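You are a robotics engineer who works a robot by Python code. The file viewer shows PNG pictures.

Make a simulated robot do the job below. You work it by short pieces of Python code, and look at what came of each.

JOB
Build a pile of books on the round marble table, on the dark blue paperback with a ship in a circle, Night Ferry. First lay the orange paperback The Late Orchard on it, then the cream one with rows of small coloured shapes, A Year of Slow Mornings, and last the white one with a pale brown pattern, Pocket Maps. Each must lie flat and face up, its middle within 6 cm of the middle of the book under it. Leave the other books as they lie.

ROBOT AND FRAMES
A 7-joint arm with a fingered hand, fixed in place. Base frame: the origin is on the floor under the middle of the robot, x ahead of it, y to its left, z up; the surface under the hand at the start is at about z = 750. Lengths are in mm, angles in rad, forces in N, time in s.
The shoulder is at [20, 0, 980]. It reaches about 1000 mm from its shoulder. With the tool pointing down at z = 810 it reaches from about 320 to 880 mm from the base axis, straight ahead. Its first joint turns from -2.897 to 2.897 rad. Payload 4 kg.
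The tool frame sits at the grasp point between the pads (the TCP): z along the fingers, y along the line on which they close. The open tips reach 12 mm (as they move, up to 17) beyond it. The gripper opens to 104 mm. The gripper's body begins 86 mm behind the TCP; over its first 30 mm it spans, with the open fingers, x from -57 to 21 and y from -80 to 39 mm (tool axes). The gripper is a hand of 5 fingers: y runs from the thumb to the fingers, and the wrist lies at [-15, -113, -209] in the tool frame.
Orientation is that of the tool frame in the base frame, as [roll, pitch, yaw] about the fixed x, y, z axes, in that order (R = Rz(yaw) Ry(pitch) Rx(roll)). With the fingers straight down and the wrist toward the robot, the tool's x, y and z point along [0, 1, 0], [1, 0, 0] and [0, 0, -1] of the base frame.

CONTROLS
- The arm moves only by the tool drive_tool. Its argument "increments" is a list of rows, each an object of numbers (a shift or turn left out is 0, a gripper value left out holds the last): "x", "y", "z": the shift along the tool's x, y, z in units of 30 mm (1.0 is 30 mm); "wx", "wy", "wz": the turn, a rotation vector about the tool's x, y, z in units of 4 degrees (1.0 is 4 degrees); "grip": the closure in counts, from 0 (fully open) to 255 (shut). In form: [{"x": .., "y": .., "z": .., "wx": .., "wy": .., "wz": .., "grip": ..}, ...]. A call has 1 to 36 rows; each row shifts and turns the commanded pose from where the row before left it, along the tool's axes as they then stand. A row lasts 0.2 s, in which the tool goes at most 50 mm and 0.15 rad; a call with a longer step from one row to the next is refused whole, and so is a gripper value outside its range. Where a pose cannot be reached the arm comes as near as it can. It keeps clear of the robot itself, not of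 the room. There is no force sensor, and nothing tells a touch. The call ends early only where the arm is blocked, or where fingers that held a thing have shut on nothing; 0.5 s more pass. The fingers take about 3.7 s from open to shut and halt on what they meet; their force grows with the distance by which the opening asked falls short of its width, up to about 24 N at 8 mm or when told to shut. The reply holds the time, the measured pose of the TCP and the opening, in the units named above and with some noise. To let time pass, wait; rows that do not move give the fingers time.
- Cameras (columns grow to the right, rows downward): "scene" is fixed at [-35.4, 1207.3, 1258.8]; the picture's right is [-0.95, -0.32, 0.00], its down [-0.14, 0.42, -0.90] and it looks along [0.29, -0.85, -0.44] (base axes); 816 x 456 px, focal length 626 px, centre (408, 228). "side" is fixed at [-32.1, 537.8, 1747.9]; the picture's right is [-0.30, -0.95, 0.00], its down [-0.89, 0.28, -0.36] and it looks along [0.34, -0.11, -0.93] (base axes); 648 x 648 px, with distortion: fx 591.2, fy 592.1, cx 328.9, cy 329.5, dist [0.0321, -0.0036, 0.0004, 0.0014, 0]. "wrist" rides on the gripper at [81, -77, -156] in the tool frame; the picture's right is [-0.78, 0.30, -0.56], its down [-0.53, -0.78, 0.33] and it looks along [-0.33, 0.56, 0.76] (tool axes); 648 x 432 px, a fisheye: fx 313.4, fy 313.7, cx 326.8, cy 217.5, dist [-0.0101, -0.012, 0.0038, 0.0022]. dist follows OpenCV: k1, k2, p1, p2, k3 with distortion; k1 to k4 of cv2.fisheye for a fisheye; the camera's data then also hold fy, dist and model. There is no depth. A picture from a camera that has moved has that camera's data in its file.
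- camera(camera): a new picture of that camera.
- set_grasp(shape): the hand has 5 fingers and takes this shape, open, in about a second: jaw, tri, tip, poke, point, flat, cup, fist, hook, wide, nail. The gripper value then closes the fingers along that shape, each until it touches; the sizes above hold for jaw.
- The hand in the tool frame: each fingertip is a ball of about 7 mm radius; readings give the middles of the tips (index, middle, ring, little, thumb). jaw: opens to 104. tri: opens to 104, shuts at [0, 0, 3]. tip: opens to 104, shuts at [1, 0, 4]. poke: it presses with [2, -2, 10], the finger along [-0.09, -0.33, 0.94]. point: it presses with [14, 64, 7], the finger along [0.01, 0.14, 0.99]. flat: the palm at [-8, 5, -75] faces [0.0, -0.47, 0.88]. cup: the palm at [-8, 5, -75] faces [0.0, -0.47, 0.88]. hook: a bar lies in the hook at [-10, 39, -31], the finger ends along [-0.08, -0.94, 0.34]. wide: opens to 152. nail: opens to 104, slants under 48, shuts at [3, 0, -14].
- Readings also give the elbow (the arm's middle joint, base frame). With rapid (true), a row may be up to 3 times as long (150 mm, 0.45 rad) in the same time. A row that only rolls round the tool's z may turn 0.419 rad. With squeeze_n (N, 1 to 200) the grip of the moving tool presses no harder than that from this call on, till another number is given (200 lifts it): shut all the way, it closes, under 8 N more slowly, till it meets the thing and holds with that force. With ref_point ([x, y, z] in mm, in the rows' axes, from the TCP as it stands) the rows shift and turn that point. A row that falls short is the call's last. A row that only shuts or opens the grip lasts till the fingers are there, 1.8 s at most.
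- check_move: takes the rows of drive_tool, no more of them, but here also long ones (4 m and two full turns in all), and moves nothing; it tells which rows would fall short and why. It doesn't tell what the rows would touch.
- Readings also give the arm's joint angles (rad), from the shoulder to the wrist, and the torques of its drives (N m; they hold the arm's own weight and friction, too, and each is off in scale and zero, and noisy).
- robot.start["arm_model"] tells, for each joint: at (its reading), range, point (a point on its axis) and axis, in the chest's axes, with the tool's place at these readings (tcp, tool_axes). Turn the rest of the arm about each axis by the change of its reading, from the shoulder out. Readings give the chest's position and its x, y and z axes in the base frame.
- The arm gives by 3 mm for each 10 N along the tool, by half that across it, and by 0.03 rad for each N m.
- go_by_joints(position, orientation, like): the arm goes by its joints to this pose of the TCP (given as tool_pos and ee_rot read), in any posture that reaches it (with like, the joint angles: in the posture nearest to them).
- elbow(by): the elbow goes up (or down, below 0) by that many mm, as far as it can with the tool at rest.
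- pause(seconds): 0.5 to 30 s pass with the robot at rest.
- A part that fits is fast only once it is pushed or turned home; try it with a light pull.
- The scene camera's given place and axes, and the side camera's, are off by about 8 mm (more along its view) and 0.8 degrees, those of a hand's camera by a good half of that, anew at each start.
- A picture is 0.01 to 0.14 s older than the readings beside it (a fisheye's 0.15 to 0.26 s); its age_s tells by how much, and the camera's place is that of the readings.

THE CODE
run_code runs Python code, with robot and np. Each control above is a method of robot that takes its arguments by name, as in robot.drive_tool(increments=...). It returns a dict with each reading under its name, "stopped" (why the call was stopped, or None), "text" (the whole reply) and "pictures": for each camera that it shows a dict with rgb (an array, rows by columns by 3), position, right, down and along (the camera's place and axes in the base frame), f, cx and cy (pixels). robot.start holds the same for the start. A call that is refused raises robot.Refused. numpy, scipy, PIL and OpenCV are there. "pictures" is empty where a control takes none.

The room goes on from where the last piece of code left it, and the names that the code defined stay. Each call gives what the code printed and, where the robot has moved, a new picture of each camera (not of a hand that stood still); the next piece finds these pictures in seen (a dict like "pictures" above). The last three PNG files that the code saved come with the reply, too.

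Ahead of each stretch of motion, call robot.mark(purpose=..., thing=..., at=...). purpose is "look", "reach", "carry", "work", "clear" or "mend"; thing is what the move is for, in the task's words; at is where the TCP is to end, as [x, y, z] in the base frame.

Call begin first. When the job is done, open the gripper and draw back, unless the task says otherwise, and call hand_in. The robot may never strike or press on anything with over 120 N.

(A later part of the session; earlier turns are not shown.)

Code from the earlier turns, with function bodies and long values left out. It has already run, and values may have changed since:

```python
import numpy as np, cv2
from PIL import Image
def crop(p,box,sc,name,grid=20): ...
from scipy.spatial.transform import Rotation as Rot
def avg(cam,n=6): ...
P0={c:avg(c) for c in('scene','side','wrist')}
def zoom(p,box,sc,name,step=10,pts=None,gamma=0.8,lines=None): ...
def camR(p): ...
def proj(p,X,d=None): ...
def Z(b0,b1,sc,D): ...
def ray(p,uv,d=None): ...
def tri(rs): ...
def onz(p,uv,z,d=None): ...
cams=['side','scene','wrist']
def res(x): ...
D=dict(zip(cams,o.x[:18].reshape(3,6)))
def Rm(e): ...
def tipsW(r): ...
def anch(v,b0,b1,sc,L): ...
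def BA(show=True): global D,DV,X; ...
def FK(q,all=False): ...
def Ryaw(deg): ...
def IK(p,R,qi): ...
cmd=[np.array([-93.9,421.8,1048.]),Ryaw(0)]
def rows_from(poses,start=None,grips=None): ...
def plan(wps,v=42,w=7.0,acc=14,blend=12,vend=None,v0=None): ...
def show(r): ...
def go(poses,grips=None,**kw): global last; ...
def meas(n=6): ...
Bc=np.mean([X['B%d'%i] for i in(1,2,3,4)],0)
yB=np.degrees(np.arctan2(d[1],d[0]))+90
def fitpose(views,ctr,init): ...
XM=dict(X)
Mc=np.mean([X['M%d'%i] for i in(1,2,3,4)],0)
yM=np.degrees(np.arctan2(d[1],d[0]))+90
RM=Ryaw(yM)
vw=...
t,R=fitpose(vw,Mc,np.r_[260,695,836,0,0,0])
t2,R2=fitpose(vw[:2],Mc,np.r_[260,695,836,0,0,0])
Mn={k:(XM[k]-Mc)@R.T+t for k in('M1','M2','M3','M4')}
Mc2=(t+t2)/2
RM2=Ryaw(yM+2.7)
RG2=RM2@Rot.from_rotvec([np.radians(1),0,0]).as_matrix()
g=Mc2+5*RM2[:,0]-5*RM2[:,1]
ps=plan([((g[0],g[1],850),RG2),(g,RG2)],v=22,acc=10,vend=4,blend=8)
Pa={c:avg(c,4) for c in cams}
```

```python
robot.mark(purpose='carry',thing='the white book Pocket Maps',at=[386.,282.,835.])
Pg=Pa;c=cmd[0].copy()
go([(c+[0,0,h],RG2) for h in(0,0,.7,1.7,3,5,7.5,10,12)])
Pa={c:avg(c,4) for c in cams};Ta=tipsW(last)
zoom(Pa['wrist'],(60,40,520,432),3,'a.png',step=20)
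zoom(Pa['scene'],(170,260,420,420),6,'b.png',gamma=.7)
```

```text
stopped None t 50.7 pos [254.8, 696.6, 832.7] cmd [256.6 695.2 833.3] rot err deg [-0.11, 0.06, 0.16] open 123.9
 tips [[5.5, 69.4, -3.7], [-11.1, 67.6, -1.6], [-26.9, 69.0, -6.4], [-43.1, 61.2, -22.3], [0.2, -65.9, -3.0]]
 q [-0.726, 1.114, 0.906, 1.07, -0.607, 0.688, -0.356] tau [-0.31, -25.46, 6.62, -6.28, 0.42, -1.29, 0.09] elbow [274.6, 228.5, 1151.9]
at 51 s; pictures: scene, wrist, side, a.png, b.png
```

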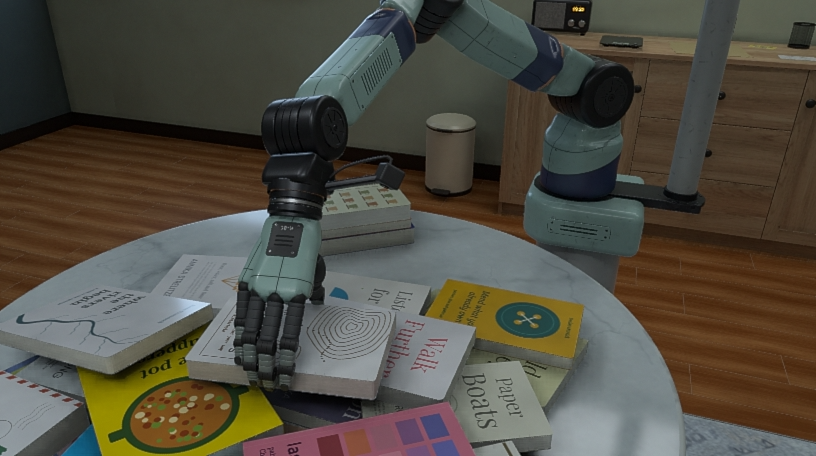

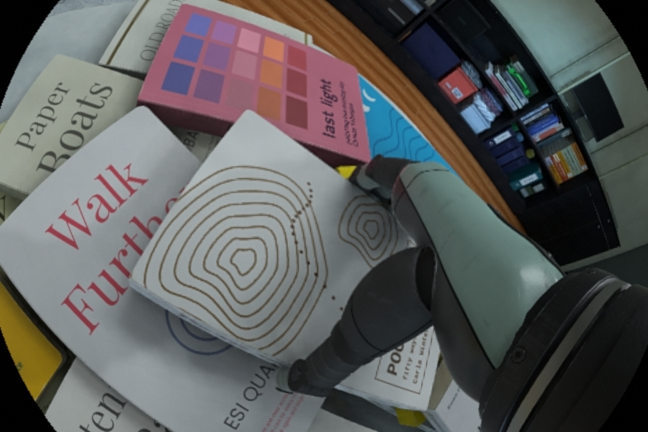

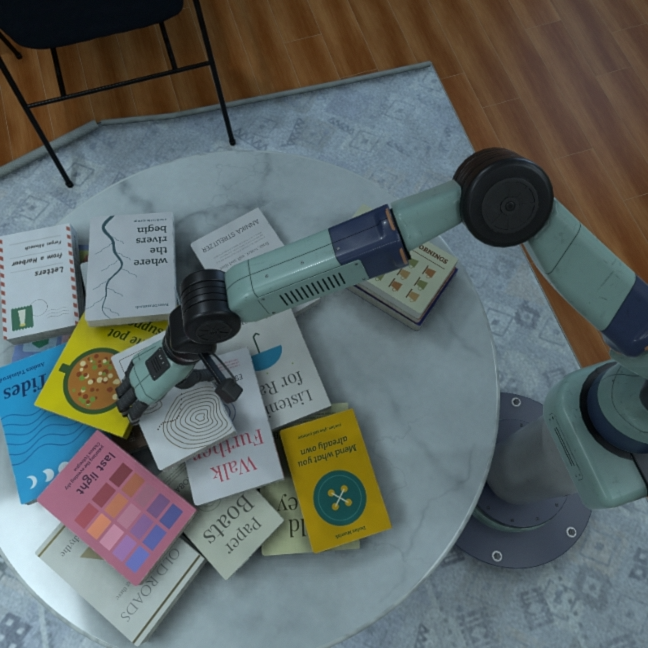

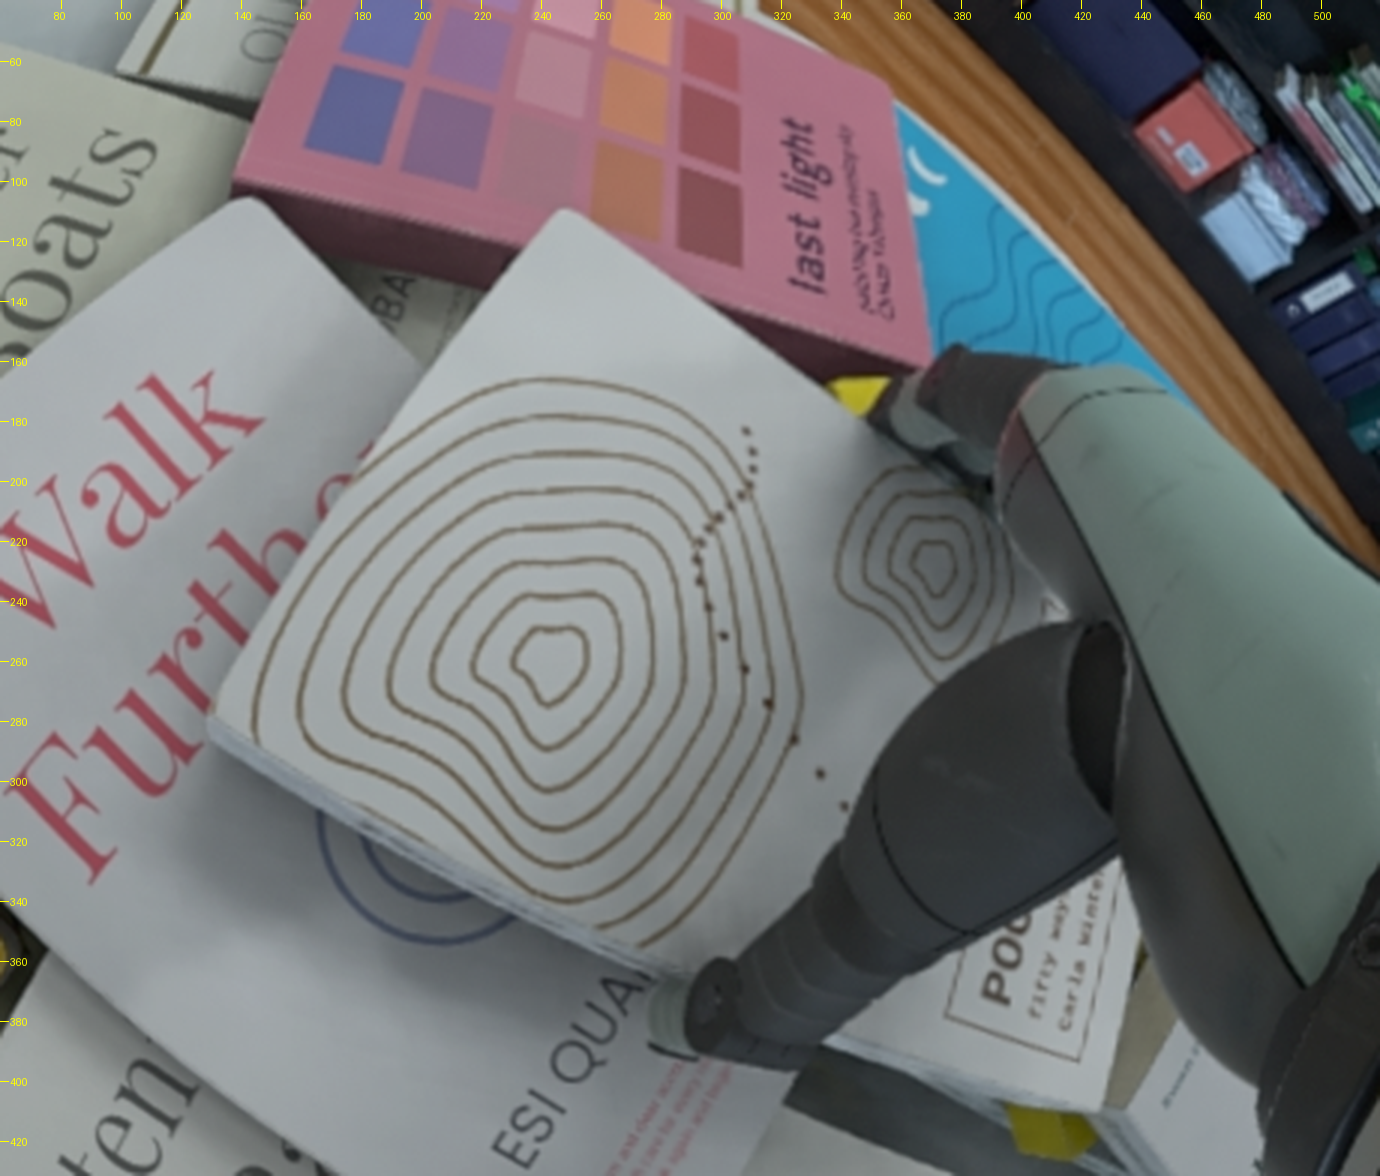

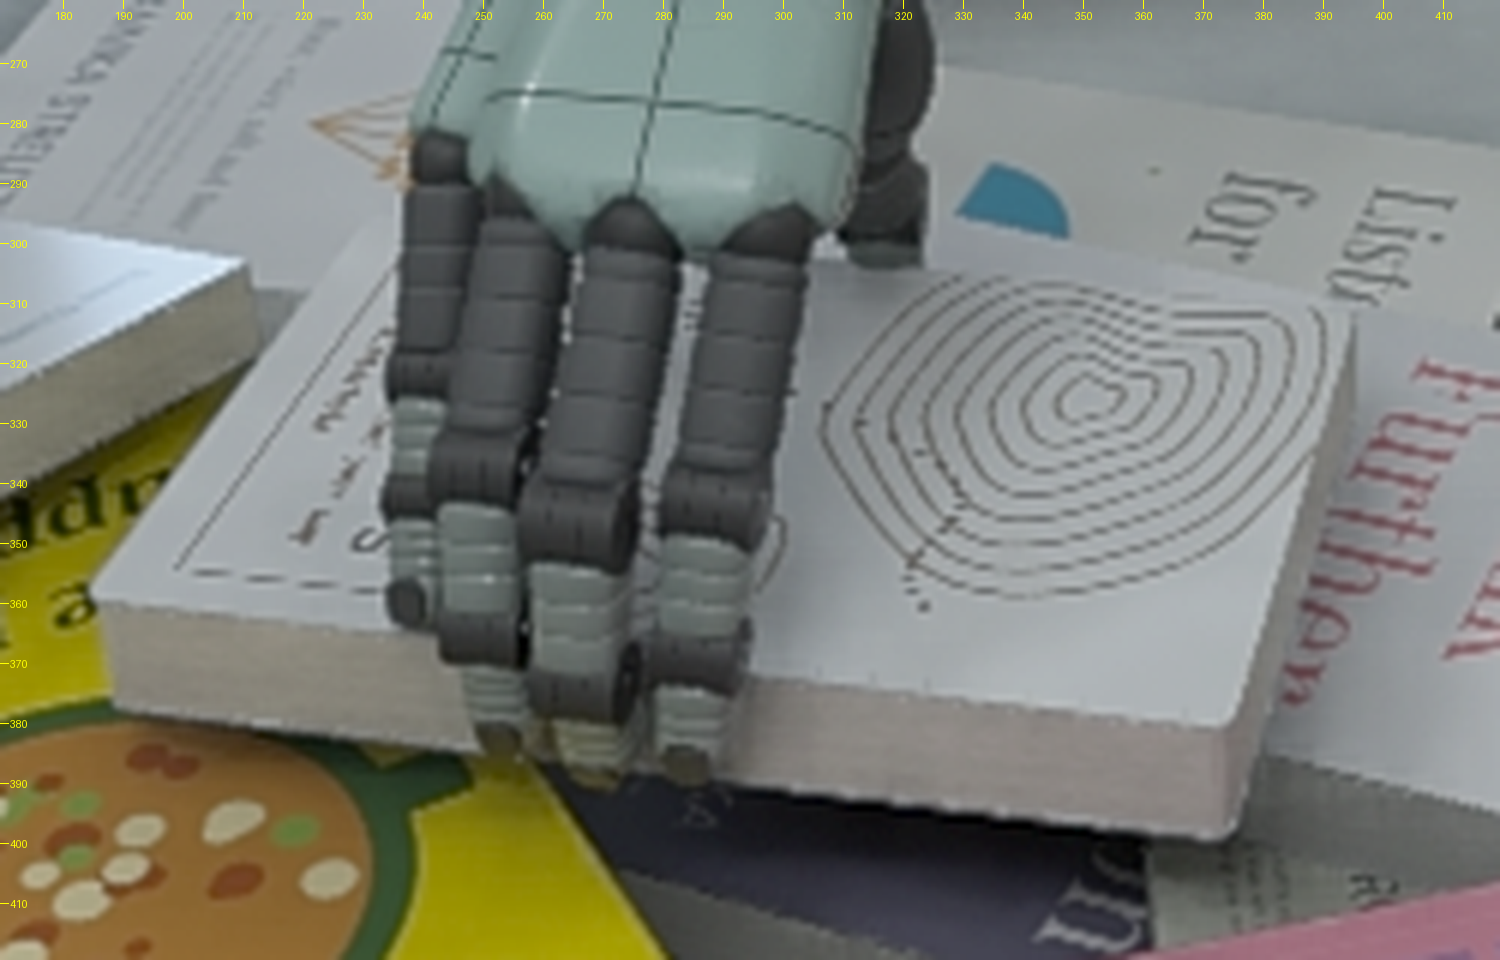

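```python
t,R=fitpose([(Pa['scene'],'scene',Z(170,260,6,dict(M2=(1357,308),M3=(1231,730),M4=(84,596),Mc=(1088,398)))),(Pa['wrist'],'wrist',Z(60,40,3,dict(M2=(208,715),M3=(564,199),Mc=(551,663),Mc2=(935,567),M1=(1098,1113))))],Mc,np.r_[260,700,845,0,0,0.05])
Rt=Rm(last['ee_rot']);off=Rt.T@(t-last['tool_pos']);print(t,np.degrees(Rot.from_matrix(R).as_rotvec()),off)
A=np.array([XM[k] for k in('M1','M2','M3','M4','Mc','Mc2')]);n=np.linalg.svd(A-A.mean(0))[2][2];n*=-np.sign(n[2])
y=RM[:,1]-n*(RM[:,1]@n);y/=np.linalg.norm(y);RMb=np.c_[np.cross(y,n),y,n]
Rb_in=Rt.T@R@RMb
RP=Ryaw(yB)@Rb_in.T;gp=np.r_[Bc[:2]+[-1.5,.5],823.3+23.3]-RP@off;print(gp,np.degrees(Rot.from_matrix(Ryaw(yB).T@RP).as_rotvec()))
c=cmd[0].copy()
ps=plan([((c[0],c[1]-12,866),cmd[1]),((gp[0]-2,gp[1]+5,872),RP),((gp[0],gp[1],gp[2]-.7),RP)],v=27,w=6,acc=4,blend=10,vend=2.5);print(len(ps))
ck=robot.check_move(increments=rows_from(ps))['text'];print(ck)
assert 'every row is in reach' in ck and abs(gp[2]-835)<3
robot.mark(purpose='carry',thing='the white book Pocket Maps',at=[float(v) for v in gp])
go(ps)
Pa={c:avg(c,3) for c in cams}
zoom(Pa['scene'],(250,110,450,280),7,'b.png',gamma=.6)
```

```text
rms 0.82
[260.7 699.3 845.3] [-0.7 -0.2  2.1] [ -6.3   1.4 -12.6]
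[385.2 281.  834.1] [ 0.8  0.3 -0.5]
27
every row is in reach
fingertips at the last pose, as now bent (base frame): [[336.0, 333.0, 836.0], [350.0, 342.0, 832.0], [362.0, 353.0, 838.0], [380.0, 357.0, 854.0], [424.0, 230.0, 837.0]]
stopped None t 56.3 pos [384.1, 282.4, 836.6] cmd [385.2 281.  833.4] rot err deg [-0.11, 0.15, 0.05] open 121.7
 tips [[5.7, 68.5, -4.6], [-10.6, 67.3, 0.6], [-27.3, 68.3, -5.9], [-43.1, 61.2, -22.3], [0.8, -67.1, -2.8]]
 q [0.412, 1.126, 1.354, 1.723, -0.518, 1.054, -1.278] tau [0.0, -15.82, 7.32, -1.72, 0.72, -0.59, 0.13] elbow [332.2, -137.9, 1145.2]
at 56 s; pictures: scene, wrist, side, b.png
```

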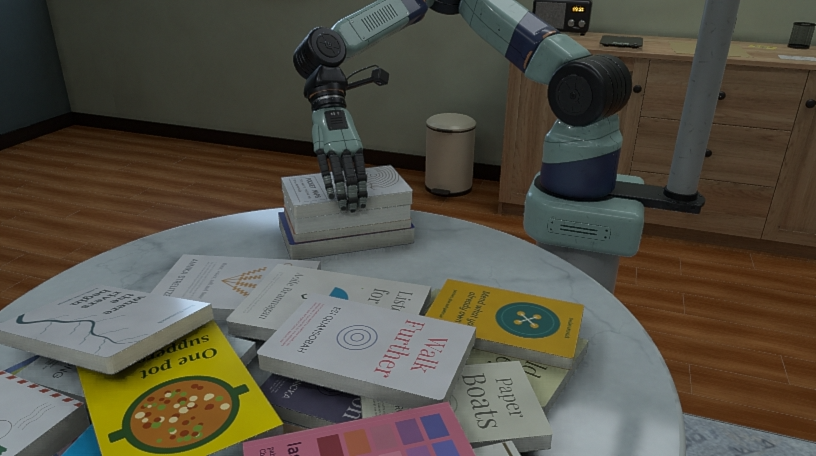

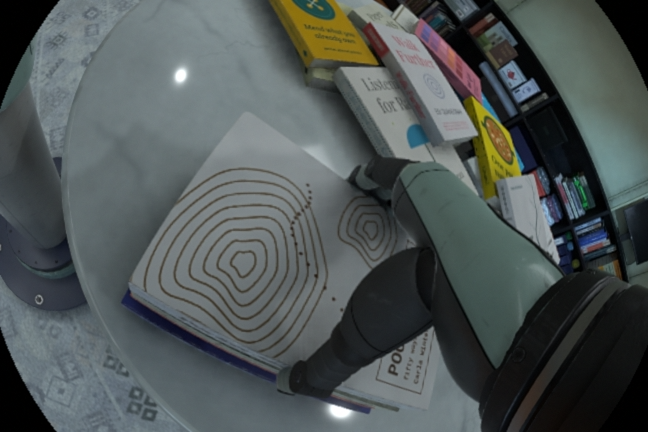

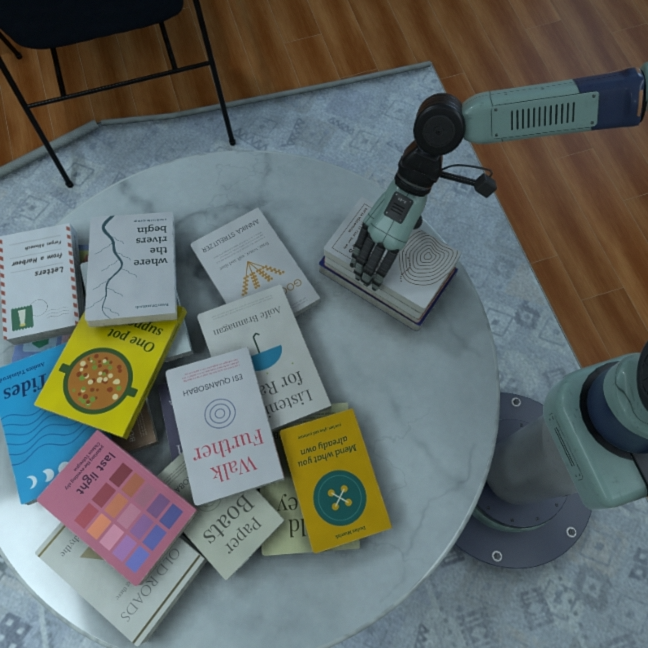

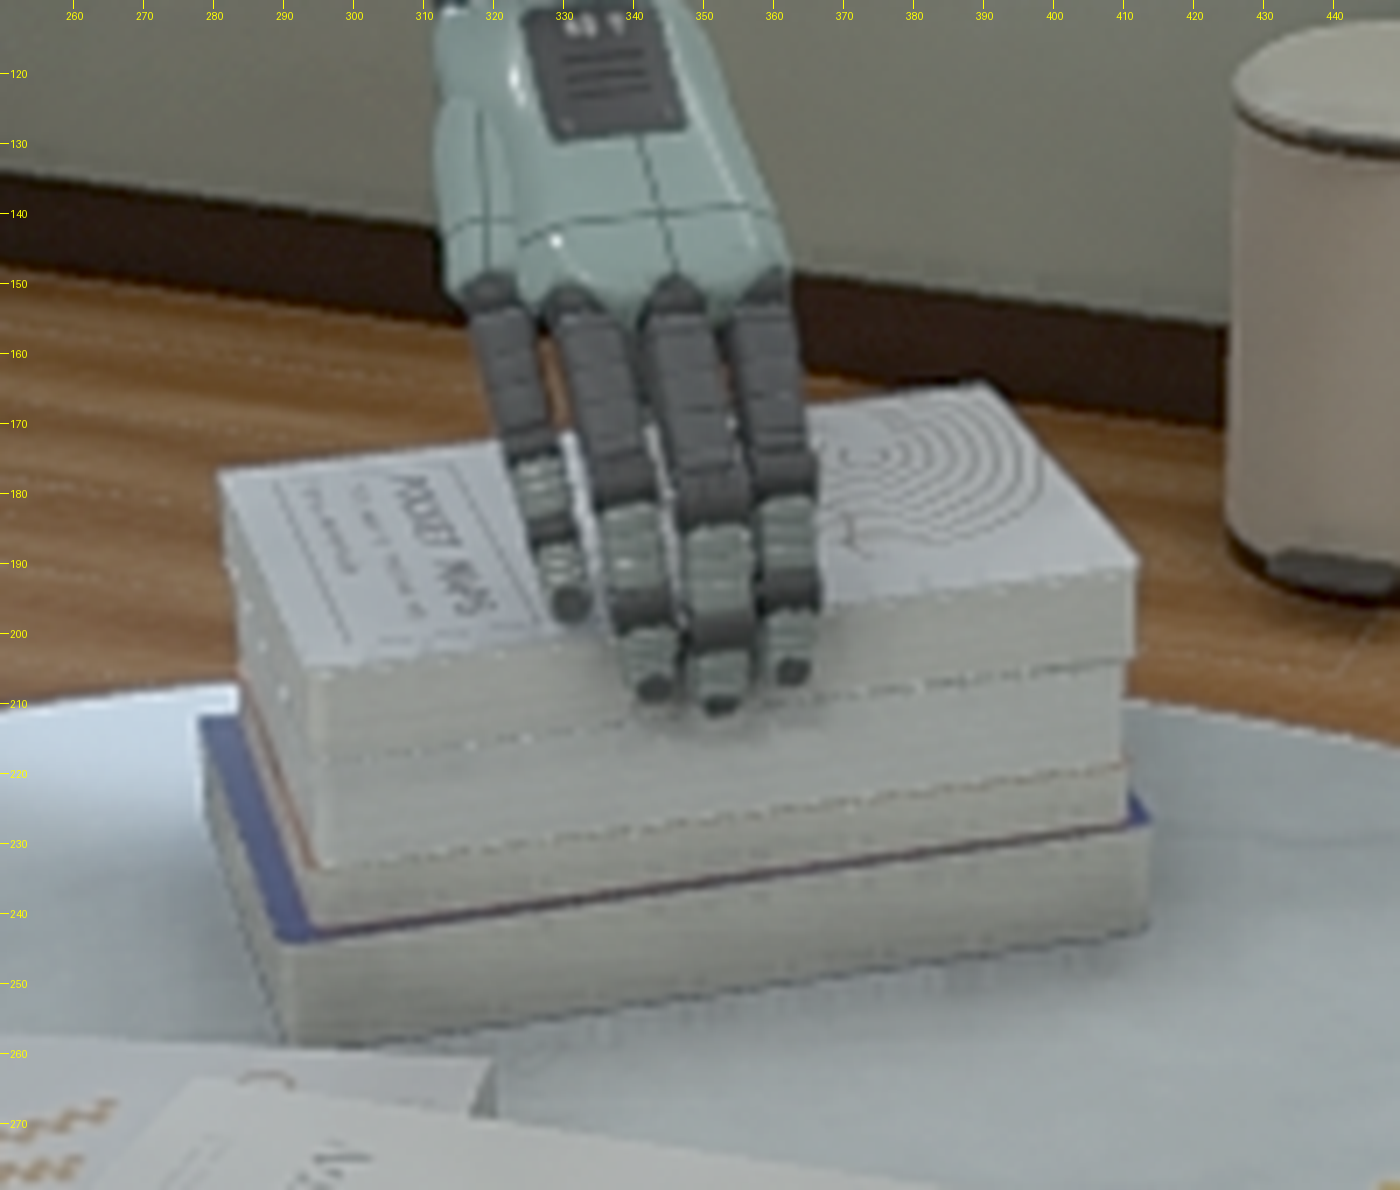

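```python
c=cmd[0].copy();e=np.array([c[0]+50,c[1]-70,990.])
ps=plan([((c[0],c[1],900),cmd[1]),(e,cmd[1])],v=35,acc=10)
ck=robot.check_move(increments=rows_from(ps))['text'];assert 'every row is in reach' in ck,ck
robot.mark(purpose='clear',thing='the pile of books',at=[float(v) for v in e])
go([tuple(cmd)],grips=[0]);go(ps)
Pa={c:avg(c,5) for c in cams}
zoom(Pa['scene'],(250,130,450,280),7,'b.png',gamma=.6)
zoom(Pa['side'],(300,170,480,340),7,'c.png',gamma=.7)
df=np.abs(Pa['side']['rgb'].astype(int)-P0['side']['rgb']).clip(0,85).astype(np.uint8)*3
Image.fromarray(np.hstack([P0['side']['rgb'],df])).save('a.png')
```

```text
stopped None t 57.5 pos [383.0, 282.3, 832.9] cmd [385.2 281.  833.4] rot err deg [0.17, 0.15, -0.06] open 151.9
 tips [[5.8, 83.1, -14.3], [-10.7, 82.6, -12.4], [-26.7, 82.5, -16.6], [-45.8, 76.7, -37.5], [0.0, -82.7, -14.5]]
 q [0.408, 1.126, 1.349, 1.724, -0.522, 1.049, -1.276] tau [-0.43, -16.3, 7.39, -2.25, 0.81, -0.45, 0.11] elbow [334.6, -134.0, 1144.2]
stopped None t 59.8 pos [434.3, 211.3, 989.0] cmd [435.2 211.  990. ] rot err deg [0.06, -0.03, -0.0] open 151.4
 tips [[5.9, 83.6, -14.5], [-10.7, 82.6, -12.4], [-26.7, 82.5, -16.6], [-45.8, 76.7, -37.5], [0.0, -82.7, -14.5]]
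 q [0.564, 0.983, 1.548, 1.492, -0.368, 1.442, -1.34] tau [-0.72, -15.96, 6.63, -4.24, 0.97, -0.35, 0.07] elbow [288.3, -167.8, 1193.5]
at 60 s; pictures: scene, wrist, side, b.png, c.png, a.png
```

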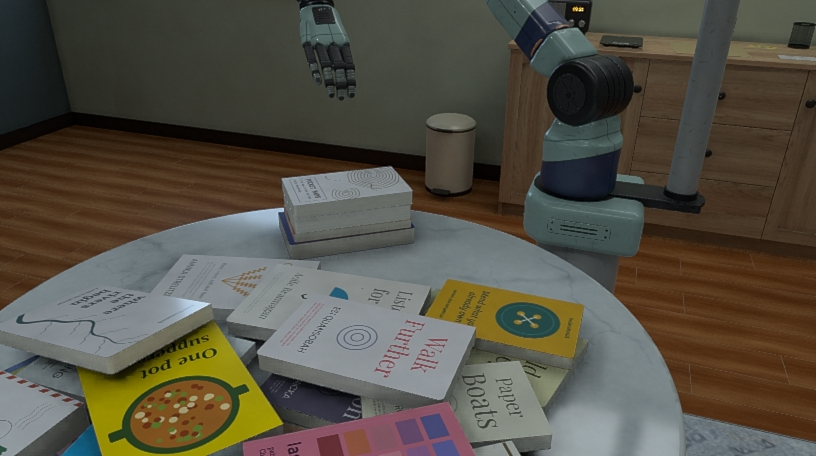

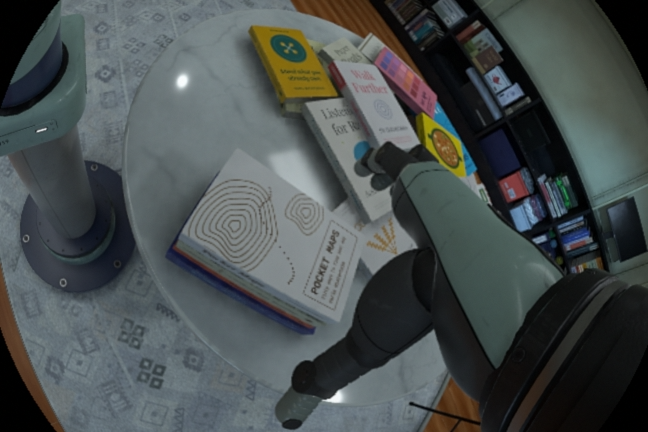

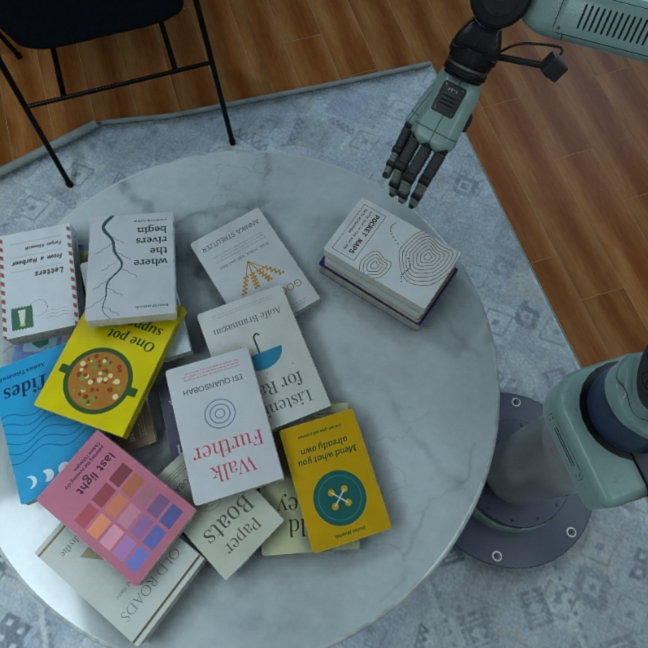

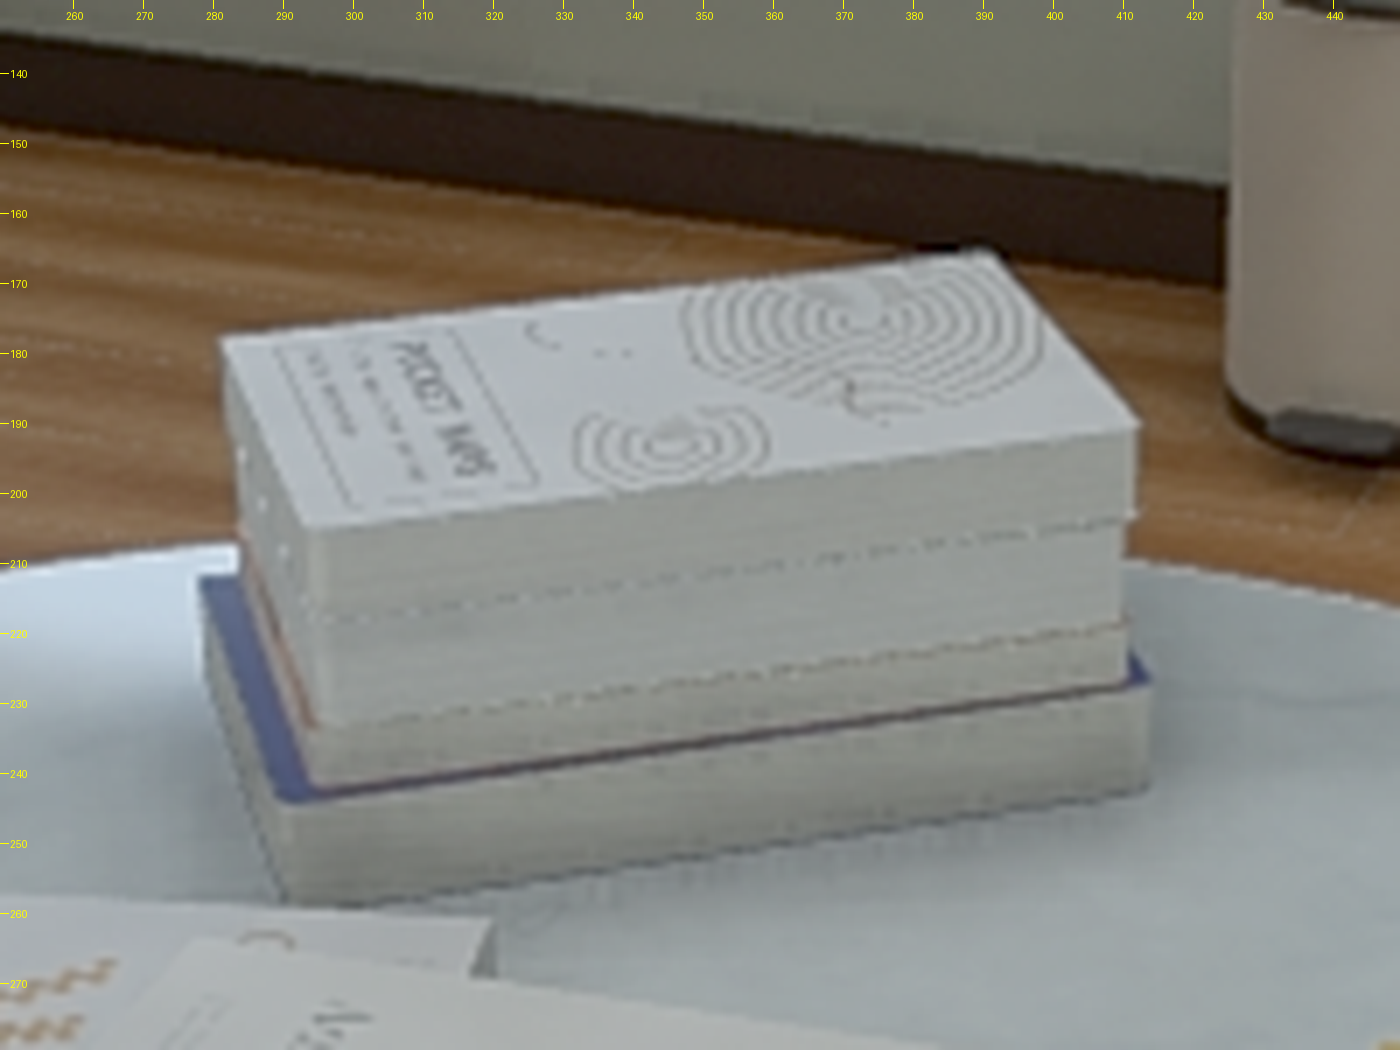

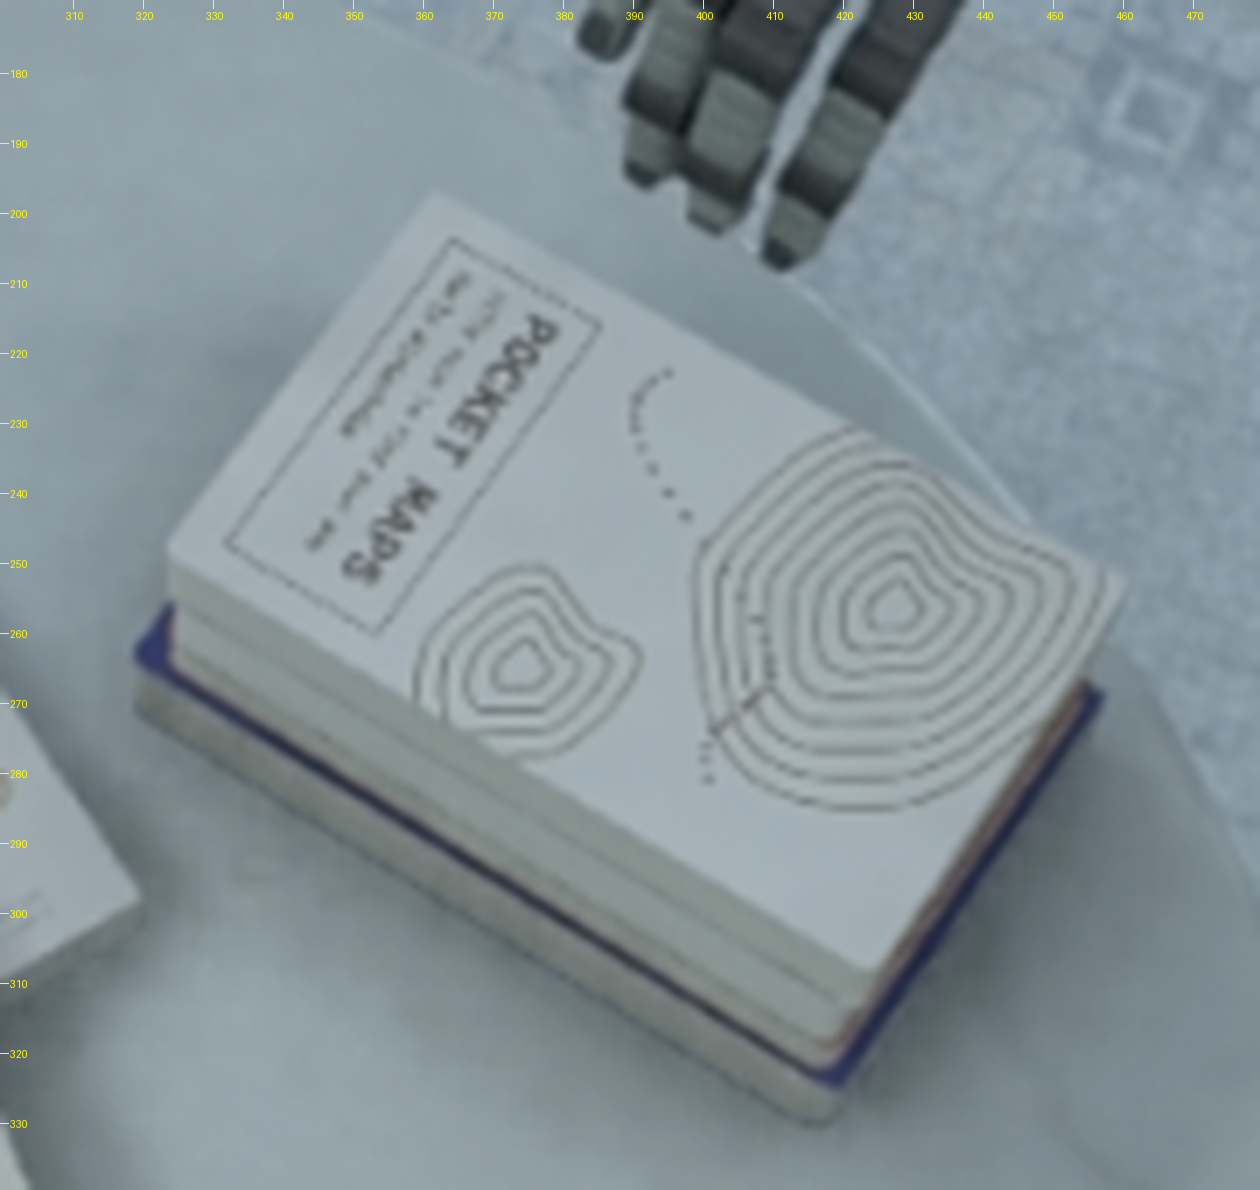

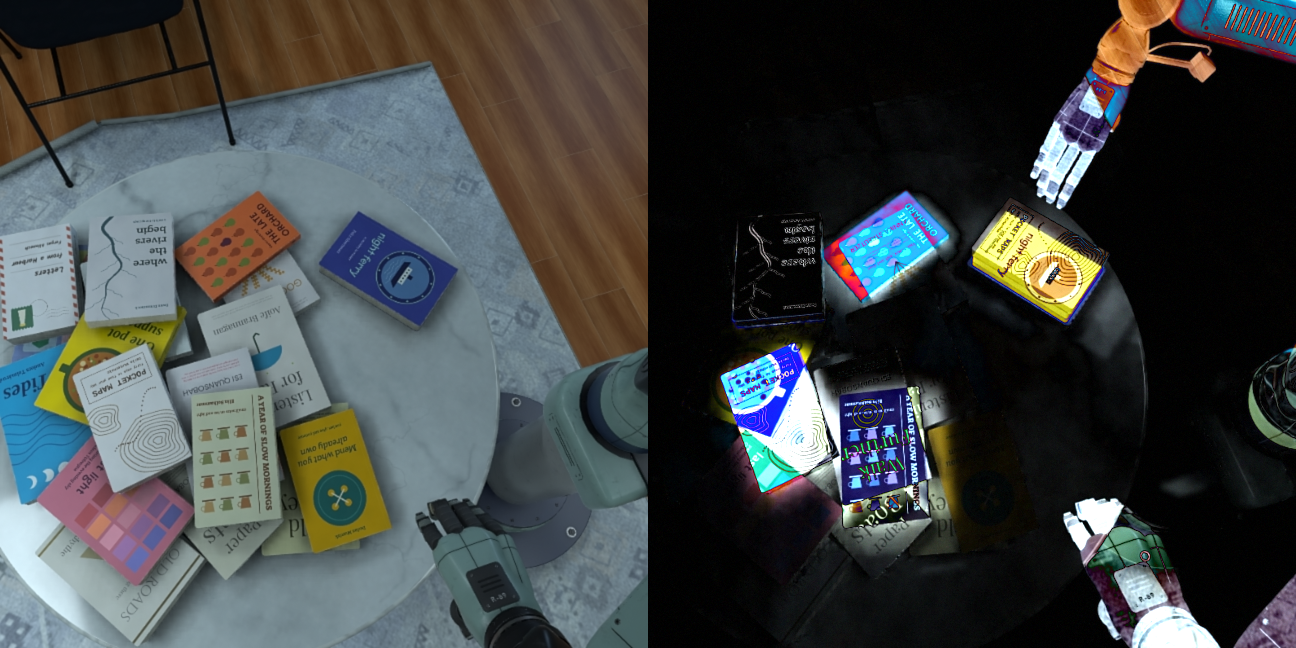

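Request:
hand_in()

```text
Handed in.
```

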